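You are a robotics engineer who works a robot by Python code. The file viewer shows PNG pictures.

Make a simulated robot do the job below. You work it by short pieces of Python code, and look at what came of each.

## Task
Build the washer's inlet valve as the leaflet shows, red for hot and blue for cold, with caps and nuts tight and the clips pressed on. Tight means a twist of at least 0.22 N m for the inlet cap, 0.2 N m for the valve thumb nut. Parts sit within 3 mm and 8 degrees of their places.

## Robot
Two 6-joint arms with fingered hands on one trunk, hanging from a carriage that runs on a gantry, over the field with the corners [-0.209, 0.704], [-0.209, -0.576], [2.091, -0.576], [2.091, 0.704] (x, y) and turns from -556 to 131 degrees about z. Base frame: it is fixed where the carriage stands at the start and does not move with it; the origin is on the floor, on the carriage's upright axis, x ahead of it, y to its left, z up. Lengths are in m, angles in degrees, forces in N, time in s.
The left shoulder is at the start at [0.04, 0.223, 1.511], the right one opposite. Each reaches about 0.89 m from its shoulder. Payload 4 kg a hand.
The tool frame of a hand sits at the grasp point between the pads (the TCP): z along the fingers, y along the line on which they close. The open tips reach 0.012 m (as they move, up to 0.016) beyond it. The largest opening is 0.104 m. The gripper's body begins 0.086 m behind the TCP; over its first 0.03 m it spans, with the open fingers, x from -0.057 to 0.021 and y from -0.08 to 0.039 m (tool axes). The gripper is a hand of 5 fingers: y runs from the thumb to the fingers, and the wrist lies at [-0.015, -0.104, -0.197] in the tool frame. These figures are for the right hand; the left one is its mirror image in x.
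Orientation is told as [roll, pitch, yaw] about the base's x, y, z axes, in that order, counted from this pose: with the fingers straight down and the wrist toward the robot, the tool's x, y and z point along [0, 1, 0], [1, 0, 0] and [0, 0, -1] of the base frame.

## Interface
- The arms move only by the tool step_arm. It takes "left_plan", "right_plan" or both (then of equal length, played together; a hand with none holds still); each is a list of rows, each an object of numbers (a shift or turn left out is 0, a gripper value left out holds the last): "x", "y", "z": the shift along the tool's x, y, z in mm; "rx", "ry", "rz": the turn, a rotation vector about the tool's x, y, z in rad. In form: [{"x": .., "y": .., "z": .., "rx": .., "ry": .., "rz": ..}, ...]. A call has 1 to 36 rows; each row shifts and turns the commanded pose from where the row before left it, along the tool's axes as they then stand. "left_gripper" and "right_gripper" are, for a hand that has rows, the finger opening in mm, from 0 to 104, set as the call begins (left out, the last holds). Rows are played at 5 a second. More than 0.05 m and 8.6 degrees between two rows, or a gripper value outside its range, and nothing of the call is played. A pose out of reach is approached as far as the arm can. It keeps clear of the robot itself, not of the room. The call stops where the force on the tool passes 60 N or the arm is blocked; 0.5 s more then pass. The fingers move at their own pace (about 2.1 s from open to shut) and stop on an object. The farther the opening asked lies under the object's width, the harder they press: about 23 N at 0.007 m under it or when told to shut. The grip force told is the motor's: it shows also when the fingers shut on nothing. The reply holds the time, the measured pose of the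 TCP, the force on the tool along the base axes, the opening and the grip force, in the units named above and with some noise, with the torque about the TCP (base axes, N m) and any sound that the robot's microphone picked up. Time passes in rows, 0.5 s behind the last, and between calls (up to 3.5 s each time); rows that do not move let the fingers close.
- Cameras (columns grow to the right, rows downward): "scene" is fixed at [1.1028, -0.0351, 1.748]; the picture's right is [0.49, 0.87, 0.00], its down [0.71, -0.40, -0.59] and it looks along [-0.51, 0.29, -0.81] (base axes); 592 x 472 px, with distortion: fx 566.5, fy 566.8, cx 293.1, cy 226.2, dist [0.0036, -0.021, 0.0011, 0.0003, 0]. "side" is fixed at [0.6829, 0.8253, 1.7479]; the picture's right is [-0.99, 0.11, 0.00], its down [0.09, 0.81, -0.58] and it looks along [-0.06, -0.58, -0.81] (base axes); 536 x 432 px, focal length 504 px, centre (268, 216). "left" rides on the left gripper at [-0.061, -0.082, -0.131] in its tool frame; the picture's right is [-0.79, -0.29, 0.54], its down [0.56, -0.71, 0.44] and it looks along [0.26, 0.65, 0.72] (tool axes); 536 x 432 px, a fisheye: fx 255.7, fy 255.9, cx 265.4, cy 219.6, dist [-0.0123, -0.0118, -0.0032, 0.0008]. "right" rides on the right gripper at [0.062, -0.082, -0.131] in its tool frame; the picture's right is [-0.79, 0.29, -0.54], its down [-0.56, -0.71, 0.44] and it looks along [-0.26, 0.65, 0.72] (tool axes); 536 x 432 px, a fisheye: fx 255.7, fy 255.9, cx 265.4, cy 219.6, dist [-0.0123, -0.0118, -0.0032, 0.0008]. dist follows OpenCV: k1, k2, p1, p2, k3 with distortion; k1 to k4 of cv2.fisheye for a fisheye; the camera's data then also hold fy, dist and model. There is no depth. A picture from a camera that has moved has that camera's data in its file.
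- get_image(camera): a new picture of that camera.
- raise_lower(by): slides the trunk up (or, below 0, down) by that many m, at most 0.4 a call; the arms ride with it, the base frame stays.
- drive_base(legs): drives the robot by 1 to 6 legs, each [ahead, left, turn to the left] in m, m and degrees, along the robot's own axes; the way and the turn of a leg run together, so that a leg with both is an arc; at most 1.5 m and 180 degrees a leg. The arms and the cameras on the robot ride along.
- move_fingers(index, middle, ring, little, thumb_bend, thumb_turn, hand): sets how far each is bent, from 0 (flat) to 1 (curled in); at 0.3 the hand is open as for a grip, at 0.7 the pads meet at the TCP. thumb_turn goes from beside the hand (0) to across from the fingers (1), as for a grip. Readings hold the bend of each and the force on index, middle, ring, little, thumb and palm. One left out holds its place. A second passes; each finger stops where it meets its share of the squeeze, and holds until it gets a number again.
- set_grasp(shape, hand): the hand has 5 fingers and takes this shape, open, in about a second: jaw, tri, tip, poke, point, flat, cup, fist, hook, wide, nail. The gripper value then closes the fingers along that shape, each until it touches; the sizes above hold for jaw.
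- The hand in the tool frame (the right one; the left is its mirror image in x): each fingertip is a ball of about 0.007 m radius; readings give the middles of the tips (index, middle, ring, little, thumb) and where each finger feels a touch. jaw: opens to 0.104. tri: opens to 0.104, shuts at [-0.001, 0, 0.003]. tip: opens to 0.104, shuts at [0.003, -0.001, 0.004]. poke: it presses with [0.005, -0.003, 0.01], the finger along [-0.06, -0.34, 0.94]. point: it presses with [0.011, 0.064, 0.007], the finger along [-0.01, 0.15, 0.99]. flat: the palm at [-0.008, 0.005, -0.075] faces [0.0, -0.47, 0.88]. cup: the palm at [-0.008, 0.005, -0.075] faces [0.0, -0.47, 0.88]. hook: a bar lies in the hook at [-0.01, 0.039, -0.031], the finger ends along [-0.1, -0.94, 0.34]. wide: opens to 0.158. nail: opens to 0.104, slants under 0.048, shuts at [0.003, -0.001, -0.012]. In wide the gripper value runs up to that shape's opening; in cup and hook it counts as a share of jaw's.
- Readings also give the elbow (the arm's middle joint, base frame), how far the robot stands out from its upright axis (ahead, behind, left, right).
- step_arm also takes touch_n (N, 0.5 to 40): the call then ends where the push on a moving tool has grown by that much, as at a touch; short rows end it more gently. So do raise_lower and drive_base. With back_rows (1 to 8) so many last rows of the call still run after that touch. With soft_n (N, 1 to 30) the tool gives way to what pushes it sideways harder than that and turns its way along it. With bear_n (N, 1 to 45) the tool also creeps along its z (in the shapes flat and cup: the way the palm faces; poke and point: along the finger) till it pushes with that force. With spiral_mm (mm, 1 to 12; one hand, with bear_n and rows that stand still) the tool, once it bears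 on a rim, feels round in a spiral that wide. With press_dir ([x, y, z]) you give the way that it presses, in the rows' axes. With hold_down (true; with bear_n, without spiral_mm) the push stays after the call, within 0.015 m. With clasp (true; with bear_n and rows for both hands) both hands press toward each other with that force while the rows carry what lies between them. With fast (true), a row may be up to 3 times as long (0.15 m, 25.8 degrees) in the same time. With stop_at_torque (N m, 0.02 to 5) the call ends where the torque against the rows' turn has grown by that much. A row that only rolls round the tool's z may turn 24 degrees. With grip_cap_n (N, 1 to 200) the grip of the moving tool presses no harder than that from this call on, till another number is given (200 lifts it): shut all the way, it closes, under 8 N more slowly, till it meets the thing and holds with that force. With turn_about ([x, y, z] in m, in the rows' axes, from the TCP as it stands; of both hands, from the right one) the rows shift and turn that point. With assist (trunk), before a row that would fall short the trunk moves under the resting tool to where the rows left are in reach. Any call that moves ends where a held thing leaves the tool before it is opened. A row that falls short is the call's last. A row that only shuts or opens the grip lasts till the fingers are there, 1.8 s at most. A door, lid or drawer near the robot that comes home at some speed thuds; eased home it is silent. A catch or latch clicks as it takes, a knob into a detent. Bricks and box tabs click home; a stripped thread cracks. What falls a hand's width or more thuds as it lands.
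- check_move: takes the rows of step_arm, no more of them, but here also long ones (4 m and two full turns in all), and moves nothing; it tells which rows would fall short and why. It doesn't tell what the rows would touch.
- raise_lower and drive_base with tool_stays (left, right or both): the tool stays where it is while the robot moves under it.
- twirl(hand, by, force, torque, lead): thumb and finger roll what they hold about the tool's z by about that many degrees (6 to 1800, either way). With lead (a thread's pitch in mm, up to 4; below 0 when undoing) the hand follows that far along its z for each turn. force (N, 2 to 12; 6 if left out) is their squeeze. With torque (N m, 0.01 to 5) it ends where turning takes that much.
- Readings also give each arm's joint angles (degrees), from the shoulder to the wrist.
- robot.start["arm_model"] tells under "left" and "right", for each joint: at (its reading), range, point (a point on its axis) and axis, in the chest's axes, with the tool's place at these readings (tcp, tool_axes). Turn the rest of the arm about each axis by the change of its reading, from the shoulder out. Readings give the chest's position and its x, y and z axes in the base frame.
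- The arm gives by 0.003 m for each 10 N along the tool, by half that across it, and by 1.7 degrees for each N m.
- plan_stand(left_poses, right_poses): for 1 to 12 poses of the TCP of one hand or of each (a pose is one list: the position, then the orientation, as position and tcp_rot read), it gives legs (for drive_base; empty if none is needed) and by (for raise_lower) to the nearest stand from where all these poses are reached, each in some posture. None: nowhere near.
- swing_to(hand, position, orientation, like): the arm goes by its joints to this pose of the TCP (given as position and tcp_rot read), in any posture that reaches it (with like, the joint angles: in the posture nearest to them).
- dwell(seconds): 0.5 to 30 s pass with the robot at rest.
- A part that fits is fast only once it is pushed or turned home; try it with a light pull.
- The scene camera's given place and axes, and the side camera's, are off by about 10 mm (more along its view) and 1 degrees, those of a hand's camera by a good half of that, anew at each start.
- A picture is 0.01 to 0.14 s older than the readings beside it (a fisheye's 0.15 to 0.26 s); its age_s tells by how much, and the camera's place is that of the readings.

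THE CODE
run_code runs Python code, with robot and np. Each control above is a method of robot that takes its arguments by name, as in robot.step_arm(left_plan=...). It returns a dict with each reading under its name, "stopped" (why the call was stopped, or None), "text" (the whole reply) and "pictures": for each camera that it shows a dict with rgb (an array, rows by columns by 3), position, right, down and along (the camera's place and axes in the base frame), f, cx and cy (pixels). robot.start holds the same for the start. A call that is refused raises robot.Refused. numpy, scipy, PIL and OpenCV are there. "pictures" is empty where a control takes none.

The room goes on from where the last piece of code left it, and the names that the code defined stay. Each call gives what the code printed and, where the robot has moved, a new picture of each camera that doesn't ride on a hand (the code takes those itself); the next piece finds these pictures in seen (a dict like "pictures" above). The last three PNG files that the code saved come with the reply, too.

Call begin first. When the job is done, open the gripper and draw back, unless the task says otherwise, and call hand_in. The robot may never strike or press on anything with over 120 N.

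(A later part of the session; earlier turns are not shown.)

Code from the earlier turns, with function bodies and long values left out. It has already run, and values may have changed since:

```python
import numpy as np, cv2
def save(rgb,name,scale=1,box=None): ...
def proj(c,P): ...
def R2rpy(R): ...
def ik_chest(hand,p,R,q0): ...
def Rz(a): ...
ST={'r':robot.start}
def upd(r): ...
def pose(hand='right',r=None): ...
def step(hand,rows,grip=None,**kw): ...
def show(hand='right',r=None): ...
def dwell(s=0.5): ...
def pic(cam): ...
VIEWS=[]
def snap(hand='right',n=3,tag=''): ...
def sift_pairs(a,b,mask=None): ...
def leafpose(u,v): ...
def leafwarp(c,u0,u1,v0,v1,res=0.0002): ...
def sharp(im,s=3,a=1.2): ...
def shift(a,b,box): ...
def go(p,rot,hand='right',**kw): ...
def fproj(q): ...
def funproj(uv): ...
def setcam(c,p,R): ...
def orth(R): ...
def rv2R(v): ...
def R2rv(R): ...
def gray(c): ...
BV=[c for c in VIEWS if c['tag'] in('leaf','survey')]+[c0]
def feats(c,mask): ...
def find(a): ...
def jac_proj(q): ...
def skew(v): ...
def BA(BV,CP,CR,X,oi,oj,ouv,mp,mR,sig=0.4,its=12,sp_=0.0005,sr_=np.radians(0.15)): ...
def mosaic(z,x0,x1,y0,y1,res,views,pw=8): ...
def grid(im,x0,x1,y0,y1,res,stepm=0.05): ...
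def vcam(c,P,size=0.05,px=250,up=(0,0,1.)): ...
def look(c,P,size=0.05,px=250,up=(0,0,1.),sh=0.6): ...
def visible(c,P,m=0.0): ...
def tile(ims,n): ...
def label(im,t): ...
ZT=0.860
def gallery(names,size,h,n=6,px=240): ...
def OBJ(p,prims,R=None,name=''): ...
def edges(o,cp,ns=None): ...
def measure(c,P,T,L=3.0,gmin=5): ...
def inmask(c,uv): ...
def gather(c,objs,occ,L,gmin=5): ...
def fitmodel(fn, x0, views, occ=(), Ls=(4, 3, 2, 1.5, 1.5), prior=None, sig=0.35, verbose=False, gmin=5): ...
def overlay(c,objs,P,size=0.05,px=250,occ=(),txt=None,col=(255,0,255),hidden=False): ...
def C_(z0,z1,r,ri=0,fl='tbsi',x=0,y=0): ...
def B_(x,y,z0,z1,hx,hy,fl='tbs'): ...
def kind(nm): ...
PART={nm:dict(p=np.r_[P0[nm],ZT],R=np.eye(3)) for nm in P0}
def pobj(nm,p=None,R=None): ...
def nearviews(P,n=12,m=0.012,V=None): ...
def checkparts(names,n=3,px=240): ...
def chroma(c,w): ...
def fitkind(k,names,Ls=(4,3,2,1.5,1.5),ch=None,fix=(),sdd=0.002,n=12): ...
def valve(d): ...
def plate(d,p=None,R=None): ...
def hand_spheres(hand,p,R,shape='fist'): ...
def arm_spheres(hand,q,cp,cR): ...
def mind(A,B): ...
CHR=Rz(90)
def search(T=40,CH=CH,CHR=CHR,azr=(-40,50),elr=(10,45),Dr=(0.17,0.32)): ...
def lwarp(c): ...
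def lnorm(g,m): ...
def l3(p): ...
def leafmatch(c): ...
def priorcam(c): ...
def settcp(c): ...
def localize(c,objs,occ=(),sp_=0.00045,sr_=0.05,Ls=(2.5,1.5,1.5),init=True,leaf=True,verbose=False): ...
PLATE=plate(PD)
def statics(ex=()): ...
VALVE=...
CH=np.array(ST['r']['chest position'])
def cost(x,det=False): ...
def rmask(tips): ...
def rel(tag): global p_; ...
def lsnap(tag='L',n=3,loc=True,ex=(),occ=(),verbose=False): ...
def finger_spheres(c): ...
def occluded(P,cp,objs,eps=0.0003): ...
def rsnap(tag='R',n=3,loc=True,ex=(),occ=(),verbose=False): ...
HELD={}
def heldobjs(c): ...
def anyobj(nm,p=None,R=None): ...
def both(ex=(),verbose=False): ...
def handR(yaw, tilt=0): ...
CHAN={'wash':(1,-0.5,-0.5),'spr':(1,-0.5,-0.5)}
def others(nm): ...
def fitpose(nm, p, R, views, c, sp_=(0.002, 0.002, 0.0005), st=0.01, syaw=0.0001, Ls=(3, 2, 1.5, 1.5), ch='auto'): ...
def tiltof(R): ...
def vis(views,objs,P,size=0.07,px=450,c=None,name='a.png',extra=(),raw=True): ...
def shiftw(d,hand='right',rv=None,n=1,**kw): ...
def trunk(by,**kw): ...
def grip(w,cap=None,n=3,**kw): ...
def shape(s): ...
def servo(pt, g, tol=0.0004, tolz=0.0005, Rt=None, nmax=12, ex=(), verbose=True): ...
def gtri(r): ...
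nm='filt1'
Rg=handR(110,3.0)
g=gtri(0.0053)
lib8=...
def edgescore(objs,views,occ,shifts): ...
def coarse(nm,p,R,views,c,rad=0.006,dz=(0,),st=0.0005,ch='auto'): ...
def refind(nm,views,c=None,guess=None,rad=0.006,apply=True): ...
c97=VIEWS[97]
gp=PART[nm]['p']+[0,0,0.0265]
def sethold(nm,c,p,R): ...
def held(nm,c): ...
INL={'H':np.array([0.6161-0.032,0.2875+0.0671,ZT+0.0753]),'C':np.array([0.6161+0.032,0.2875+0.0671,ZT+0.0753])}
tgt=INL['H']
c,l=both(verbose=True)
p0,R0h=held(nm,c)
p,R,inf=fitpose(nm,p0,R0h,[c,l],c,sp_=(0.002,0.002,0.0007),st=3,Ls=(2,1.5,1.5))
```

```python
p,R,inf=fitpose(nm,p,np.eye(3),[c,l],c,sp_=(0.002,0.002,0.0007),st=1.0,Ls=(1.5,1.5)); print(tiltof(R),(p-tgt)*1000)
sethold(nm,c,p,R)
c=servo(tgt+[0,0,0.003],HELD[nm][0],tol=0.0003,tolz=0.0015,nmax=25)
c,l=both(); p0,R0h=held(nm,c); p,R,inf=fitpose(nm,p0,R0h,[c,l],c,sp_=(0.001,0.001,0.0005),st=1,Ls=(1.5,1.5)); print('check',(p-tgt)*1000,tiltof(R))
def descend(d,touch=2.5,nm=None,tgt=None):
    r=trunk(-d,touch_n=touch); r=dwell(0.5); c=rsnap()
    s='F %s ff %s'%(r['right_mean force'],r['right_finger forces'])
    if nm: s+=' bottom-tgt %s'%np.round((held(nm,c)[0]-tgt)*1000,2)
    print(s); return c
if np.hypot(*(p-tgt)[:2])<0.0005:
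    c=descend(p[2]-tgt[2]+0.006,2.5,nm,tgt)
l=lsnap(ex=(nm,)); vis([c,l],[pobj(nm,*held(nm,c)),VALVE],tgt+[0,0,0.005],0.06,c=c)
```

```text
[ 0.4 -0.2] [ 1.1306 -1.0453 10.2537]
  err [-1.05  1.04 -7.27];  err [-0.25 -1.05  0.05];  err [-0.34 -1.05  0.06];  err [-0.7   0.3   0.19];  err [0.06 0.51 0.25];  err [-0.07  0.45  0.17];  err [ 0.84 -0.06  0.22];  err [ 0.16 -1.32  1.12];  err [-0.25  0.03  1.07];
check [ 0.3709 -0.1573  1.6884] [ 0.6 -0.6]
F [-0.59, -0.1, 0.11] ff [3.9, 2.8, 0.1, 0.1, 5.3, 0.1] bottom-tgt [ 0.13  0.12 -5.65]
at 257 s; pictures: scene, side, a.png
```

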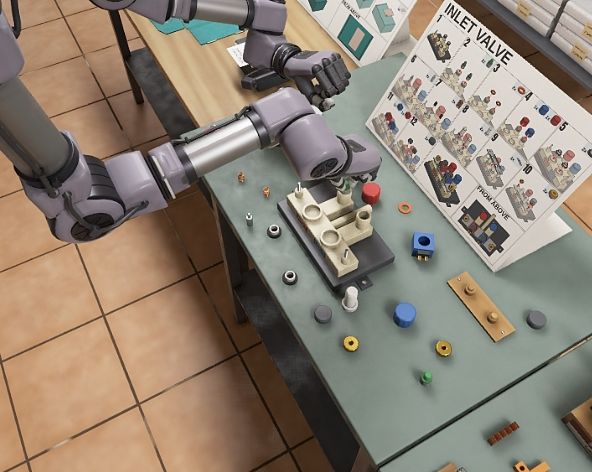

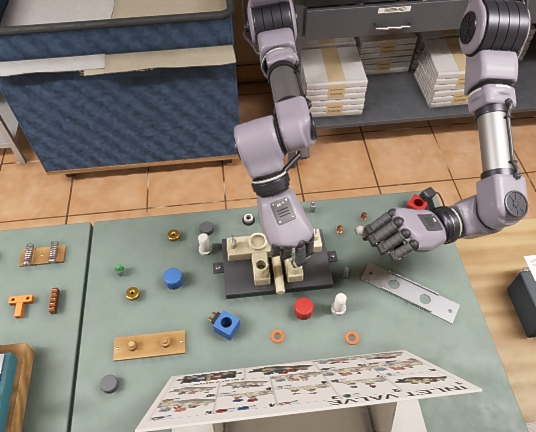

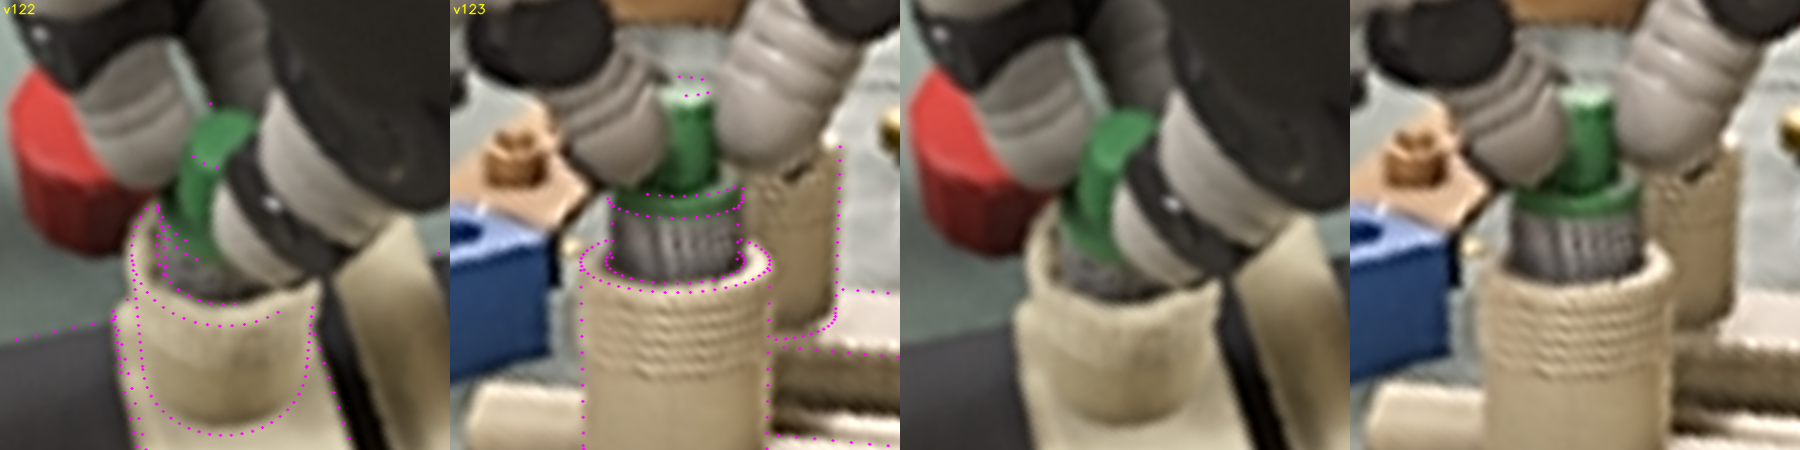

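```python
c=descend(0.0115,2.5,nm,tgt)
grip(20,n=4); dwell(0.5); HELD.clear()
PART[nm]['p']=tgt-[0,0,0.024]
shiftw([0,0,0.03],n=3); 
print(ST['r']['trunk travel left (down, up)']); trunk(0.036-ST['r']['trunk travel left (down, up)'][1] if False else ST['r']['trunk travel left (down, up)'][1]-0.036)
c,l=both(ex=(nm,)); vis([c,l],[pobj(nm)],tgt+[0,0,0.0],0.05,c=c)
```

```text
F [0.1, 0.2, -0.16] ff [3.8, 2.9, 0.0, 0.0, 5.3, 0.0] bottom-tgt [  0.02   0.07 -16.72]
[-0.745, 0.055]
at 264 s; pictures: scene, side, a.png
```

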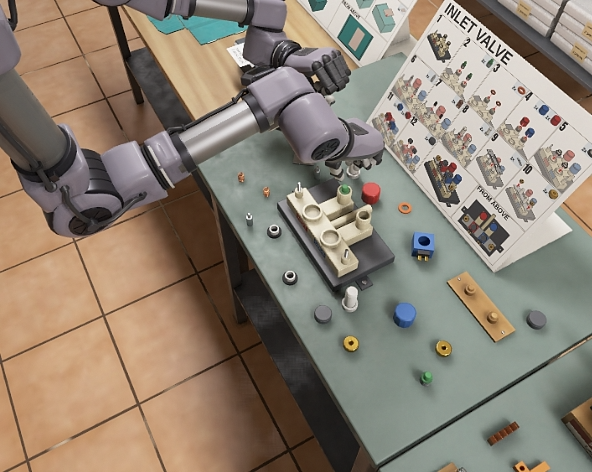

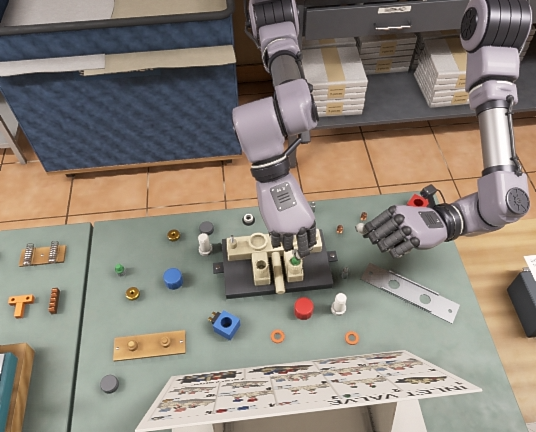

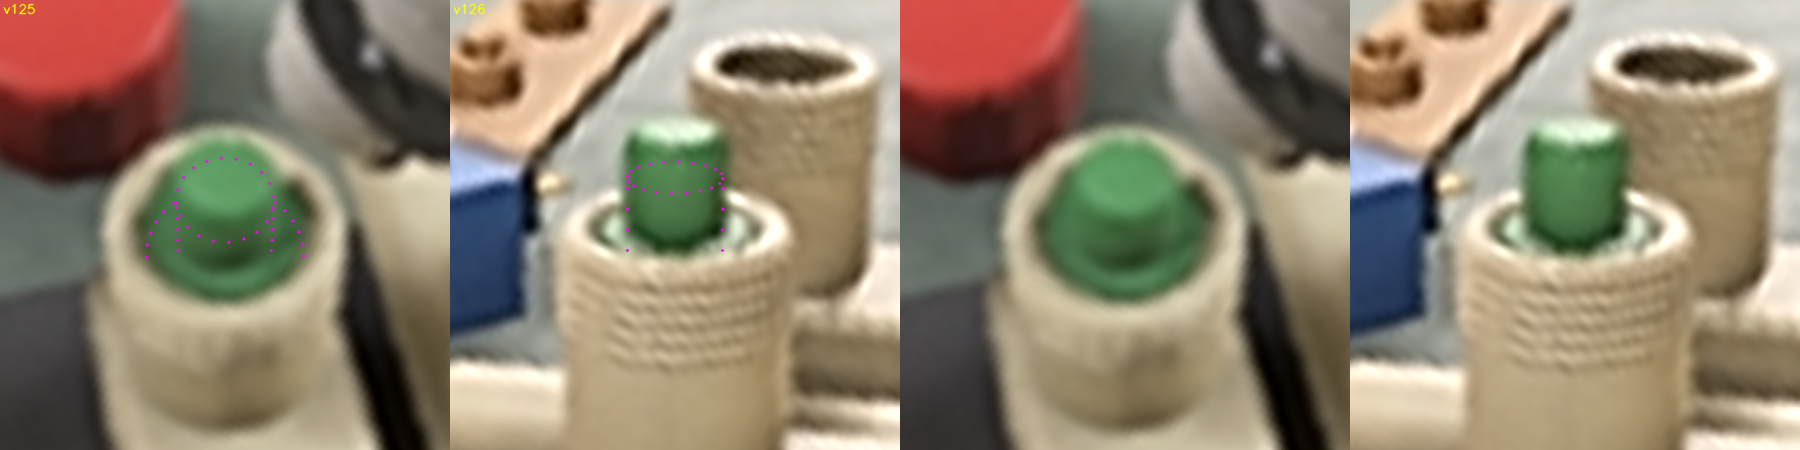

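```python
p=coarse(nm,PART[nm]['p'],np.eye(3),[c,l],c,0.001,dz=np.arange(0,0.008,0.0005))
p,R,inf=fitpose(nm,p,np.eye(3),[c,l],c,sp_=(0.001,0.001,0.002),st=0.5,Ls=(1.5,1.5)); print((p-tgt)*1000); PART[nm]['p']=p
LFV=[v for v in BV if v['tag']=='leaf']
save(np.hstack([sharp(leafwarp(LFV[4],-0.04,0.045,0.02,0.10,0.00012),5),sharp(leafwarp(LFV[5],0.045,0.13,0.02,0.10,0.00012),5)]),'a.png')
```

```text
[ -0.1053  -0.116  -18.5784]
at 264 s; pictures: a.png
```

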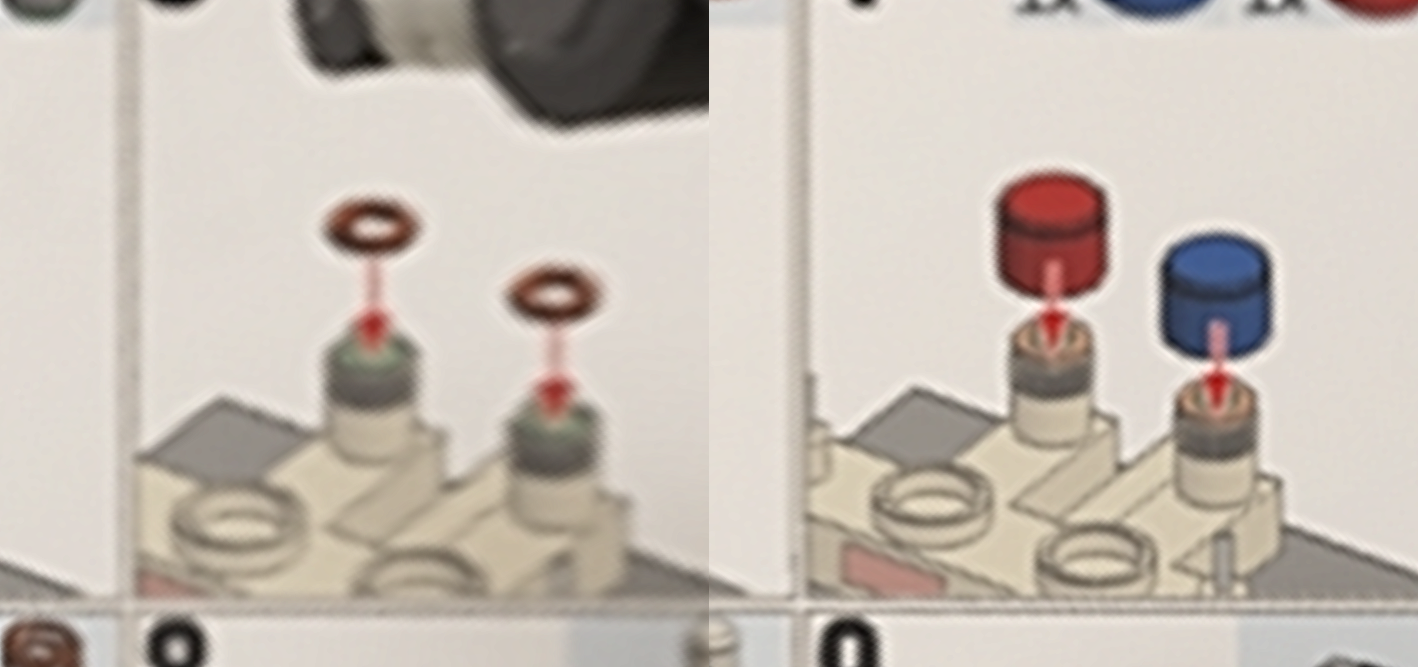

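```python
lib9=r'''
ZS=1.0
def trunkhome(t=0.036):
    d=ST['r']['trunk travel left (down, up)'][1]-t
    if abs(d)>0.002: trunk(d)
def must(r):
    if r is None or r['stopped']: raise RuntimeError('move failed')
    return r
def up(z=None):
    p,R=pose(); z=ZS if z is None else z
    if p[2]<z-0.003: must(shiftw([0,0,z-p[2]]))
def hover(nm,Rg,g,gh,w,shp='tri',above=0.02,name='a.png',rad=0.006):
    up(); shape(shp); grip(w)
    gp=PART[nm]['p']+[0,0,gh]; t=gp-Rg@g
    must(go([t[0],t[1],ZS],Rg)); must(go(t+[0,0,above],Rg))
    c,l=both(ex=(nm,)); inf=refind(nm,[c],c,rad=rad,apply=False)
    vis([c,l],[pobj(nm)],gp,0.08,c=c,name=name); return c,l,inf
def grasp(nm,Rg,g,gh,cap=6,tol=0.0005,z0=0.0005,n=8):
    gp=PART[nm]['p']+[0,0,gh]; c=rsnap(ex=(nm,)); e=gp-(c['p']+c['R']@g)
    if np.hypot(e[0],e[1])>0.0012: shiftw([e[0],e[1],0]); c=rsnap(ex=(nm,)); e=gp-(c['p']+c['R']@g)
    must(shiftw(e,n=4,touch_n=3))
    c=servo(gp,g,tol=tol,tolz=0.0006,ex=(nm,))
    grip(0,cap=cap,n=n); dwell(0.5); show()
    c=rsnap(ex=(nm,)); sethold(nm,c,PART[nm]['p']+[0,0,z0],PART[nm]['R']); return c
def lift(d=0.024):
    must(shiftw([0,0,d],n=4)); up(); show()
def inhand(nm,st=3,sz=0.0007,rad=0.0025,size=0.06,tgt=None,syaw=1e-4,ch='auto',name='a.png',zc=None):
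    c,l=both(); p0,R0h=held(nm,c)
    p=coarse(nm,p0,R0h,[c,l],c,rad,dz=(-0.0007,0,0.0007),ch=ch) if rad else p0
    p,R,inf=fitpose(nm,p,R0h,[c,l],c,sp_=(0.001,0.001,sz),st=st,Ls=(1.5,1.5,1.5),syaw=syaw,ch=ch)
    print('inhand d',np.round((p-p0)*1000,2),'tilt',tiltof(R),'sd',np.round(inf['sd'],2),'n',inf['n'],'rms',round(inf['rms'],2),'' if tgt is None else 'to tgt %s'%np.round((p-tgt)*1000,2))
    h=max(q[4] for q in anyobj(nm)['prims'])
    vis([c,l],[anyobj(nm,p,R)],p+[0,0,h*0.3 if zc is None else zc],size,c=c,name=name); sethold(nm,c,p,R); return c,l,p,R
def carry(nm,tgt,Rg,above=0.008):
    up(); t=tgt-Rg@HELD[nm][0]
    must(go([t[0],t[1],max(ZS,t[2]+above+0.015)],Rg)); must(go(t+[0,0,above],Rg))
def level(nm,c):
    R=held(nm,c)[1]; z=R[:,2]; ax=np.cross(z,[0,0,1]); return rv2R(ax/max(np.linalg.norm(ax),1e-9)*np.arcsin(np.linalg.norm(ax)))@c['R']
def seatfit(nm,p0,size=0.05,dz=np.arange(-0.004,0.0041,0.0005),st=0.5,rad=0.001,name='a.png',ref=None,syaw=1e-4,R0=None,ch='auto',zc=None):
    c,l=both(ex=(nm,)); R0=np.eye(3) if R0 is None else R0
    p=coarse(nm,np.array(p0),R0,[c,l],c,rad,dz=dz,ch=ch)
    p,R,inf=fitpose(nm,p,R0,[c,l],c,sp_=(0.001,0.001,0.002),st=st,Ls=(1.5,1.5),syaw=syaw,ch=ch)
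    print(nm,'seat offset',np.round((p-(p0 if ref is None else ref))*1000,2),'tilt',tiltof(R),'n',inf['n'],'rms',round(inf['rms'],2))
    if nm=='plate': PLATE['p']=p; PLATE['R']=R
    else: PART[nm]['p']=p; PART[nm]['R']=R
    h=max(q[4] for q in anyobj(nm)['prims'])
    vis([c,l],[anyobj(nm)],p+[0,0,h*0.6 if zc is None else zc],size,c=c,name=name); return c,l,p,R
'''
open('lib9.py','w').write(lib9); exec(lib9)
nm='filt2'
for yaw in (110,90,70):
    R=handR(yaw,3); print(yaw,ik_chest('right',CHR.T@(PART[nm]['p']+[0,0,0.03]-CH),CHR.T@R,[15,20,0,60,40,-50,-40]))
Rg=handR(100,3.0); c,l,inf=hover(nm,Rg,g,0.0265,26)
```

```text
110 (array([  6.5907,  36.9806,   0.    ,  57.4039,  75.7369, -44.1528, -60.7249]), np.float64(4.063143503688128e-13))
90 (array([ -0.5959,  33.3332,   0.    ,  67.4074,  51.1682, -32.3873, -23.201 ]), np.float64(1.826561072481286e-12))
70 (array([ -2.3605,  27.7772,   0.    ,  68.5892,  17.6371, -29.804 ,  18.0295]), np.float64(1.7615829530391644e-13))
filt2 at [0.9285 0.2981] moved [-0.14  0.33] n 84 rms 0.46
at 270 s; pictures: scene, side, a.png
```

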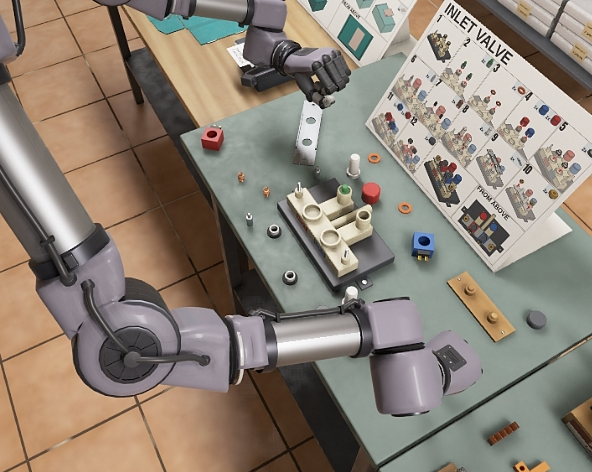

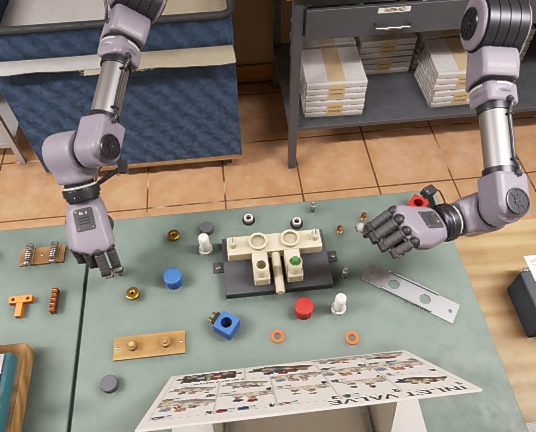

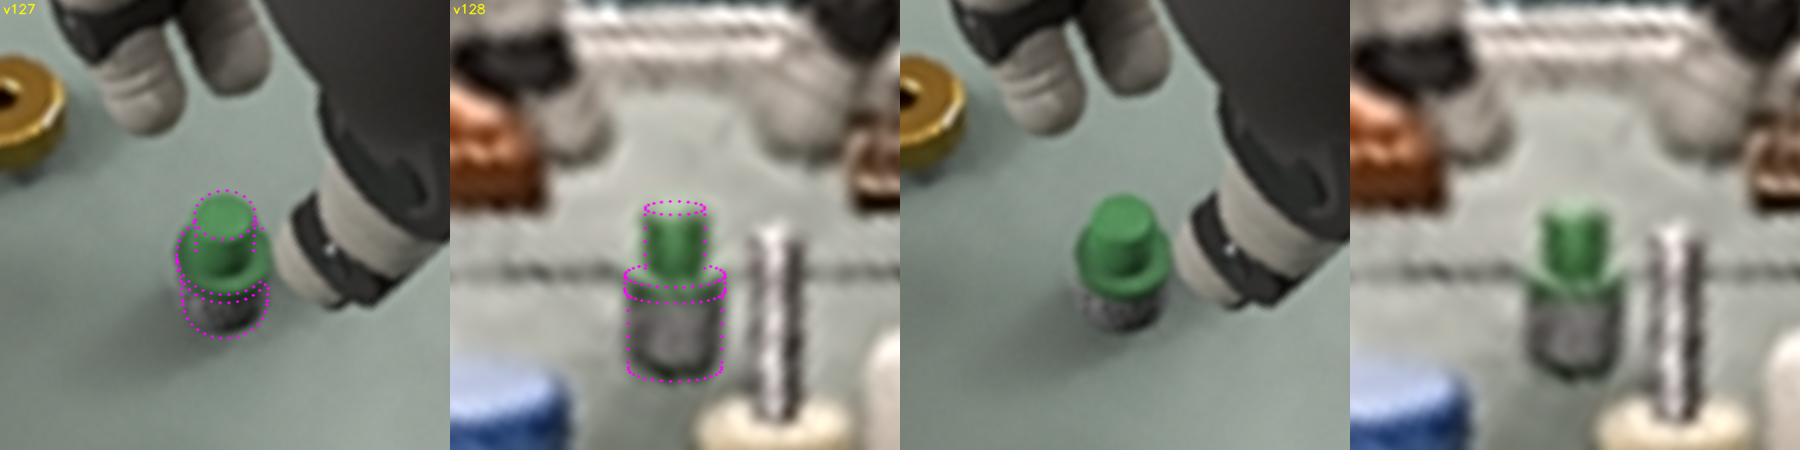

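```python
grasp(nm,Rg,g,0.027); lift(); tgt=INL['C']; Rp=handR(105,3)
carry(nm,tgt,Rp,0.008); c,l,p,R=inhand(nm,st=1.5,tgt=tgt)
```

```text
err [-0.73  0.91 -0.99];  err [-0.44 -0.37  0.03];  err [-0.48 -0.38 -0.01];  err [ 1.02 -0.08 -1.04];  err [-0.47  0.83  0.03];  err [ 0.52  0.28 -0.14];  err [-0.08 -0.64 -0.21];  err [-0.06 -0.62 -0.15];  err [-0.53  0.87 -0.1 ];  err [ 0.55  0.33 -0.09];  err [-0.13 -0.61 -0.06];  err [-0.52  0.78  0.01];
right p [0.9288, 0.295, 0.8906] rot [-0.3, -2.9, 99.9] F [0.5, 0.1, 0.2] T [0.0, 0.03, 0.0] w 0.0016 gf 6.0 ff [4.2, 2.6, 0.1, 0.0, 6.7, 0.0] q [0.8, 35.8, 0.0, 65.1, 64.7, -36.5, -41.4]
right p [0.9273, 0.2965, 0.9996] rot [-0.3, -2.9, 99.9] F [-1.3, 0.1, -0.9] T [0.01, 0.0, -0.01] w 0.0012 gf 5.4 ff [4.2, 2.4, 0.0, 0.0, 6.1, 0.1] q [-11.3, 48.9, 0.0, 89.9, 58.3, -39.5, -15.0]
inhand d [ 0.98 -1.04  0.76] tilt [ 0.4 -0.7] sd [0.16 0.18 0.17 0.84 0.74 0.  ] n 98 rms 0.31 to tgt [ 1.53 -2.54  6.83]
at 294 s; pictures: scene, side, a.png
```

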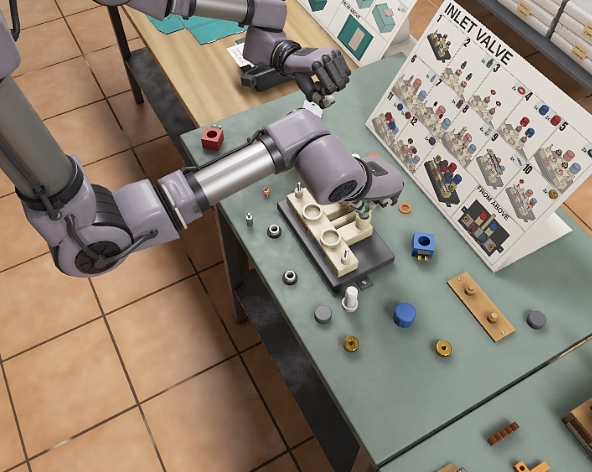

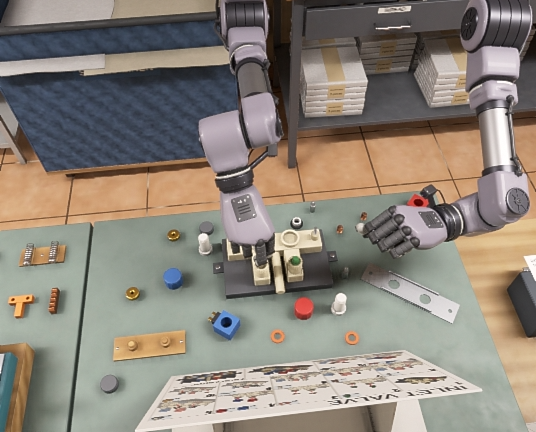

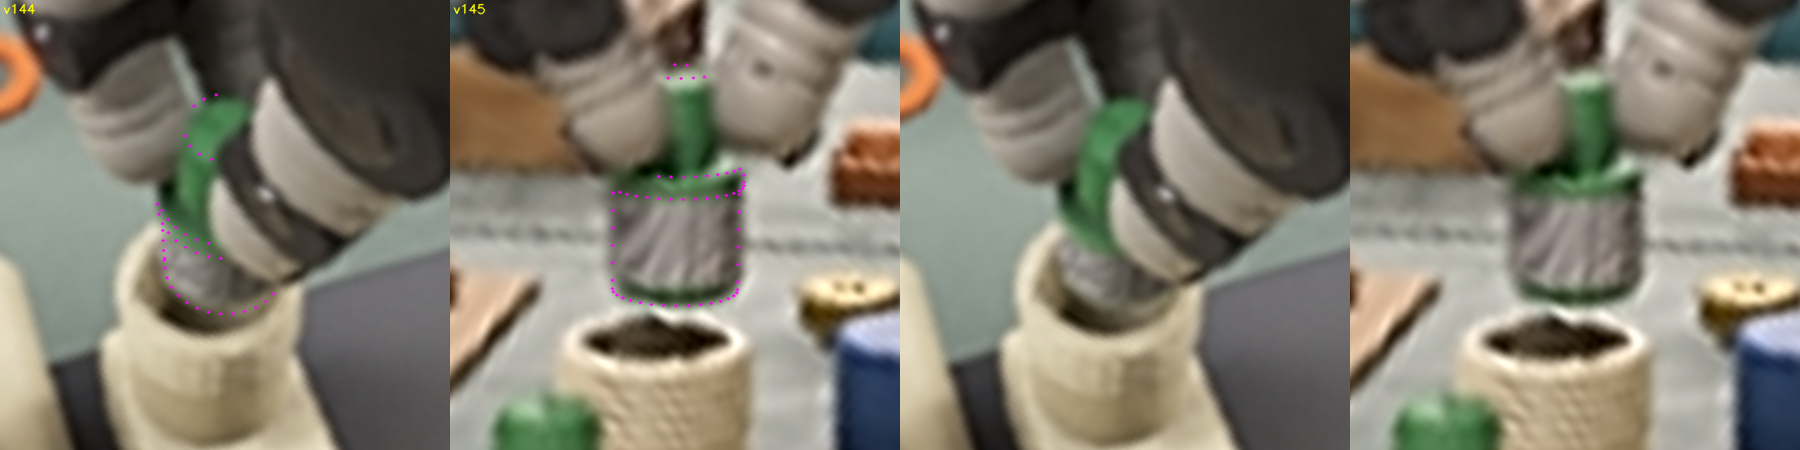

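```python
c=rsnap(); p_=c['p'].copy(); R_=c['R'].copy(); P0_=p_.copy()
def rel(tag):
    c=rsnap(); print(tag,np.round((c['p']-P0_)*1000,2),np.round(np.degrees(R2rv(c['R']@R_.T)),2)); return c
for i in range(8): shiftw([-0.00025,0,0]); rel('x-.25')
for i in range(8): shiftw([0,0.00025,0]); rel('y+.25')
for i in range(5): shiftw([0,0,0],rv=np.radians([0.15,0,0])); rel('rx.15')
shiftw([0,0,0],rv=np.radians([-0.75,0,0])); rel('back')
for leg in ([0.0004,0,0],[0,0.0004,0],[-0.0004,-0.0004,0]):
    try: upd(robot.drive_base(legs=[leg])); rel(str(leg))
    except robot.Refused as e: print('refused',e)
```

```text
x-.25 [-1.43  0.75 -0.06] [ 0. -0.  0.]
x-.25 [-1.35  0.67 -0.09] [-0.   -0.01  0.  ]
x-.25 [-1.72  2.18 -1.04] [0.02 0.01 0.01]
x-.25 [-1.8   1.97 -0.19] [-0.   -0.01 -0.  ]
x-.25 [-1.82  1.98 -1.24] [ 0.   -0.01 -0.  ]
x-.25 [-2.76  2.49 -1.18] [-0.01 -0.01 -0.01]
x-.25 [-2.77  2.47 -0.32] [-0.01 -0.   -0.  ]
x-.25 [-2.97  2.11 -0.76] [-0.   -0.01 -0.  ]
y+.25 [-3.42  1.2  -0.92] [ 0. -0.  0.]
y+.25 [-3.44  1.26 -0.87] [0.01 0.   0.  ]
y+.25 [-3.2   1.62 -0.43] [ 0.01 -0.01 -0.  ]
y+.25 [-2.8   2.48 -0.49] [ 0.01 -0.   -0.  ]
y+.25 [-2.55  2.75 -0.12] [ 0.01 -0.   -0.  ]
y+.25 [-2.11  3.74 -0.01] [-0.   -0.01 -0.  ]
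y+.25 [-2.09  3.65 -0.09] [-0.01 -0.01 -0.  ]
y+.25 [-2.11  3.66 -0.07] [-0.01 -0.01 -0.  ]
rx.15 [-3.03  4.18 -0.1 ] [ 0.01 -0.02 -0.01]
rx.15 [-3.04  4.13 -0.12] [ 0.   -0.02 -0.01]
rx.15 [-3.02  4.13 -0.12] [ 0.   -0.02 -0.01]
rx.15 [-2.65  2.68 -0.2 ] [-0.02 -0.01 -0.01]
rx.15 [-3.42  3.15 -0.47] [ 0.67  0.17 -0.01]
back [-2.92  3.96 -0.32] [-0. -0. -0.]
[0.0004, 0, 0] [-2.92  3.76 -0.53] [-0.   -0.   -0.01]
[0, 0.0004, 0] [-2.91  3.77 -0.52] [-0.   -0.   -0.01]
[-0.0004, -0.0004, 0] [-2.91  3.78 -0.5 ] [-0.   -0.   -0.01]
at 320 s; pictures: scene, side
```

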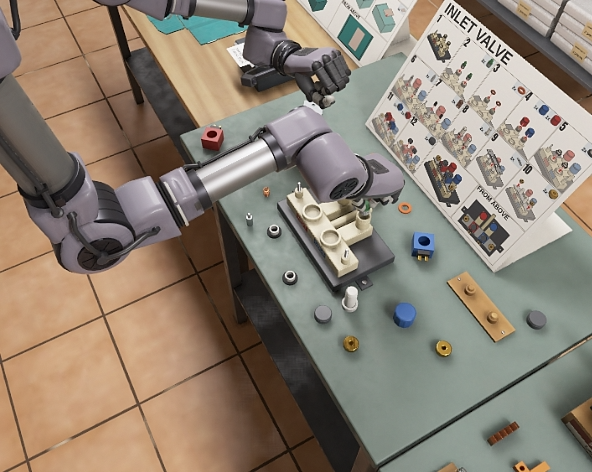

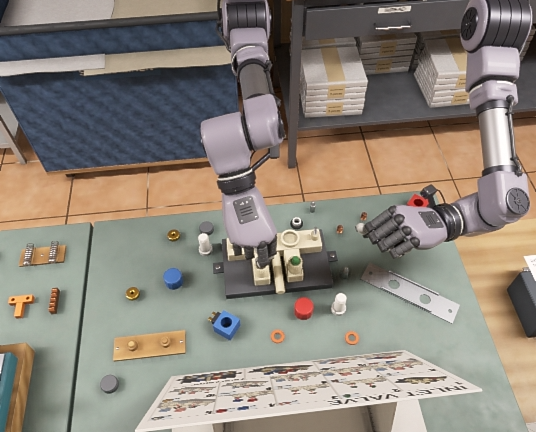

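```python
c=rsnap(); P0_=c['p'].copy(); R_=c['R'].copy()
for legs in ([[0.004,0,0]],[[-0.0037,0,0]],[[0,0.004,0]],[[0,-0.0036,0]],[[0.004,0,0],[-0.0043,-0.0004,0]],[[0.002,0,0]],[[-0.002,0,0]]):
    upd(robot.drive_base(legs=legs)); rel(str(legs))
step('right',[dict(x=0)]); rel('zero')
```

```text
[[0.004, 0, 0]] [-0.02  3.91  0.  ] [-0.01 -0.   -0.  ]
[[-0.0037, 0, 0]] [ 0.    0.88 -0.05] [-0.01  0.    0.  ]
[[0, 0.004, 0]] [-3.97  0.98  0.02] [-0.   -0.01 -0.01]
[[0, -0.0036, 0]] [-1.05  0.99  0.05] [-0.01 -0.01 -0.01]
[[0.004, 0, 0], [-0.0043, -0.0004, 0]] [-1.02  1.38  0.07] [-0.01 -0.01 -0.01]
[[0.002, 0, 0]] [-1.02  3.39  0.02] [ 0.01 -0.   -0.  ]
[[-0.002, 0, 0]] [-0.99  1.86  0.09] [-0.01  0.    0.  ]
zero [-0.99  1.83  0.06] [-0.02  0.01  0.  ]
at 330 s; pictures: scene, side
```

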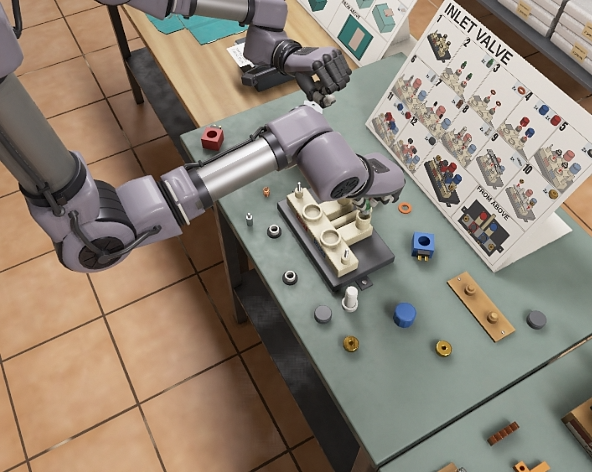

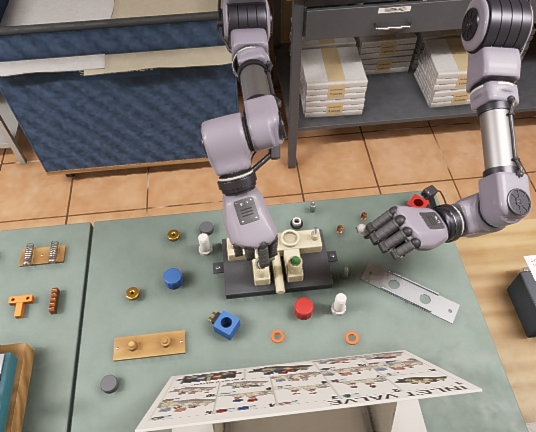

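```python
lib10=r'''
def drivew(d,**kw):
    A=np.array(ST['r']['chest axes']); return upd(robot.drive_base(legs=[[float(A[0][:2]@d[:2]),float(A[1][:2]@d[:2]),0]],**kw))
def fine(pt,g,tol=0.00018,ex=(),rounds=3):
    # sub-mm centring of tool point g over pt with the carriage
    for k in range(rounds):
        c=rsnap(ex=ex); e=(np.array(pt)-(c['p']+c['R']@g))[:2]
        if np.linalg.norm(e)<tol: break
        drivew(e-0.0043); drivew(np.array([0.0022,0.0022]))
        c=rsnap(ex=ex); e=(np.array(pt)-(c['p']+c['R']@g))[:2]; drivew(e)
        c=rsnap(ex=ex); e=(np.array(pt)-(c['p']+c['R']@g))[:2]
        if np.linalg.norm(e)<tol: break
    print('fine err',np.round((np.array(pt)-(c['p']+c['R']@g))*1000,2)); return c
def align(nm,tgt,above=0.004,Rt=None,tol=0.00018):
    servo(tgt+[0,0,above],HELD[nm][0],tol=0.001,tolz=0.0012,Rt=Rt,nmax=5,verbose=False)
    return fine(tgt+[0,0,above],HELD[nm][0],tol)
def descend(d,touch=2.5,nm=None,tgt=None):
    r0=trunk(-d,touch_n=touch); r=dwell(0.5); c=rsnap(); c['stopped']=r0['stopped']
    s='F %s ff %s'%(r['right_mean force'],r['right_finger forces'])
    if nm: s+=' bottom-tgt %s'%np.round((held(nm,c)[0]-tgt)*1000,2)
    print(s); return c
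def release(nm,w,rise=0.03):
    c=rsnap(); p,R=held(nm,c)
    grip(w,n=5); dwell(0.5); HELD.clear()
    if nm=='plate': PLATE['p']=p; PLATE['R']=R
    else: PART[nm]['p']=p; PART[nm]['R']=R
    d=min(rise,ST['r']['trunk travel left (down, up)'][1]-0.005); trunk(d); return p
'''
open('lib10.py','w').write(lib10); exec(lib10)
c=align(nm,tgt)
c,l,p,R=inhand(nm,st=1.0,tgt=tgt,rad=0,name='b.png')
if np.hypot(*(p-tgt)[:2])<0.0004:
    c=descend(p[2]-tgt[2]+0.0175,2.5,nm,tgt)
    l=lsnap(ex=(nm,)); vis([c,l],[pobj(nm,*held(nm,c)),VALVE],tgt+[0,0,0.005],0.06,c=c)
```

```text
fine err [0.5  0.45 0.87]
inhand d [-0.02 -0.18 -0.26] tilt [ 0.8 -0.8] sd [0.17 0.17 0.18 0.69 0.68 0.  ] n 95 rms 0.29 to tgt [-0.51 -0.57  2.88]
at 343 s; pictures: scene, side, b.png
```

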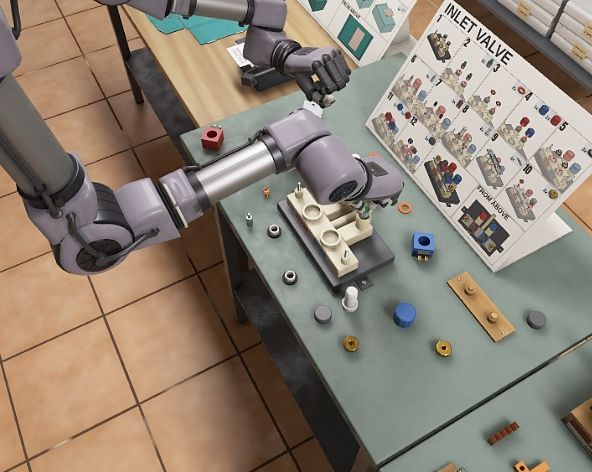

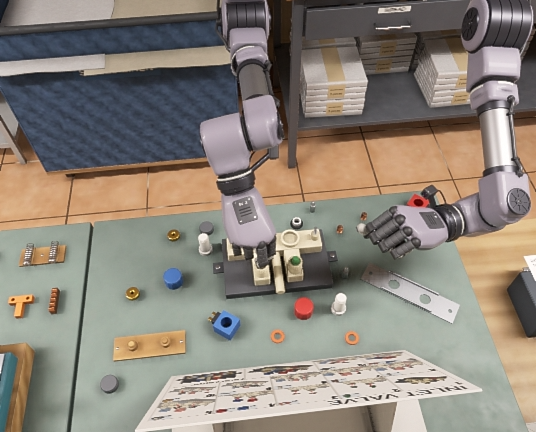

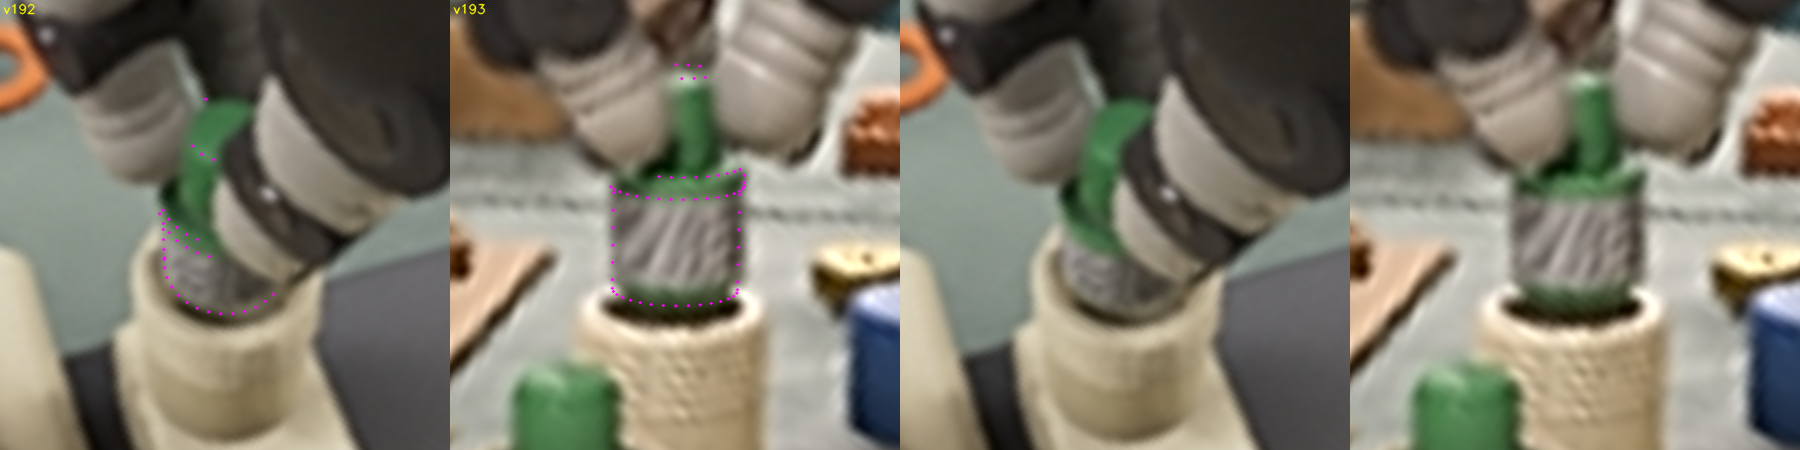

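```python
def twoleg(e,L=0.004,eff=0.00395):
    n=np.linalg.norm(e); u=e/n; v=np.array([-u[1],u[0]]); h=np.sqrt(max(eff**2-n*n/4,0))
    return [(e/2+v*h)*L/eff,(e/2-v*h)*L/eff]
gq=HELD[nm][0]; c=rsnap()
for k in range(4):
    e=(tgt-(c['p']+c['R']@gq))[:2]; print('err',np.round(e*1000,2))
    if np.linalg.norm(e)<0.00015: break
    for d in twoleg(e):
        p0=c['p']; drivew(d); c=rsnap(); print('   cmd',np.round(d*1000,2),'got',np.round((c['p']-p0)*1000,2))
```

```text
err [0.5  0.56]
   cmd [-2.72  2.93] got [-2.56  2.51  0.09]
   cmd [ 3.23 -2.36] got [ 2.96 -1.95 -0.07]
err [0.1  0.01]
at 346 s; pictures: scene, side
```

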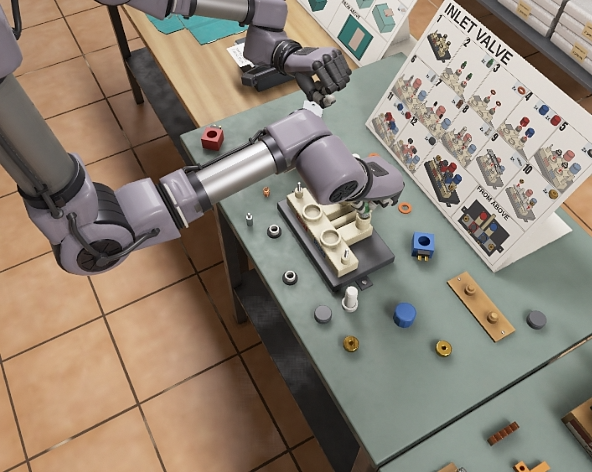

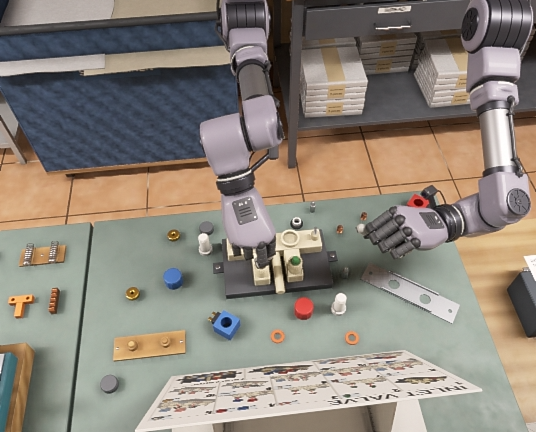

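```python
lib11=r'''
def fine(pt,g,tol=0.0002,ex=(),rounds=8,wiggle=True):
    c=rsnap(ex=ex); rs_=np.random.RandomState(len(VIEWS)); log=[]
    for k in range(rounds):
        e=(np.array(pt)-(c['p']+c['R']@g))[:2]; log.append(np.round(e*1000,2).tolist())
        if np.linalg.norm(e)<tol+k*0.00001: break
        n=np.round(e/0.0005)
        if n.any(): drivew(n*0.0005+np.sign(n)*0.0002)
        elif wiggle: a=rs_.uniform(0,6.28); shiftw([0.0008*np.cos(a),0.0008*np.sin(a),0])
        else: break
        c=rsnap(ex=ex)
    print('fine',log,'->',np.round((np.array(pt)-(c['p']+c['R']@g))*1000,2)); return c
def align(nm,tgt,above=0.004,Rt=None,tol=0.0002):
    servo(tgt+[0,0,above],HELD[nm][0],tol=0.001,tolz=0.0012,Rt=Rt,nmax=4,verbose=False)
    return fine(tgt+[0,0,above],HELD[nm][0],tol)
def grasp(nm,Rg,g,gh,cap=6,tol=0.0003,z0=0.0008,n=8,close=True):
    gp=PART[nm]['p']+[0,0,gh]; c=rsnap(ex=(nm,)); e=gp-(c['p']+c['R']@g)
    if np.hypot(e[0],e[1])>0.0012: shiftw([e[0],e[1],0]); c=rsnap(ex=(nm,)); e=gp-(c['p']+c['R']@g)
    must(shiftw(e+[0,0,0.002],n=4,touch_n=3))
    c=fine(gp,g,tol=tol,ex=(nm,),wiggle=False)
    dz=(gp-(c['p']+c['R']@g))[2]
    if abs(dz)>0.0003: must(trunk(dz,touch_n=3))
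    if not close: return rsnap(ex=(nm,))
    grip(0,cap=cap,n=n); dwell(0.5); show()
    c=rsnap(ex=(nm,)); sethold(nm,c,PART[nm]['p']+[0,0,z0],PART[nm]['R']); print('grasp pt err',np.round((gp-(c['p']+c['R']@g))*1000,2)); return c
'''
open('lib11.py','w').write(lib11); exec(lib11)
c=descend(held(nm,c)[0][2]-tgt[2]+0.0175,2.5,nm,tgt)
l=lsnap(ex=(nm,)); vis([c,l],[pobj(nm,*held(nm,c)),VALVE],tgt+[0,0,0.005],0.06,c=c,name='b.png')
if (held(nm,c)[0]-tgt)[2]<-0.015:
    release(nm,20,0.02); shiftw([0,0,0.025]); trunkhome(); seatfit(nm,tgt-[0,0,0.0186],zc=0.02)
```

```text
F [-0.4, -0.25, 0.65] ff [4.6, 4.6, 0.0, 0.0, 6.7, 0.1] bottom-tgt [ -0.16   0.01 -17.32]
filt2 seat offset [-0.65 -0.8   0.63] tilt [-0.  0.] n 88 rms 0.46
at 354 s; pictures: scene, side, b.png, a.png
```

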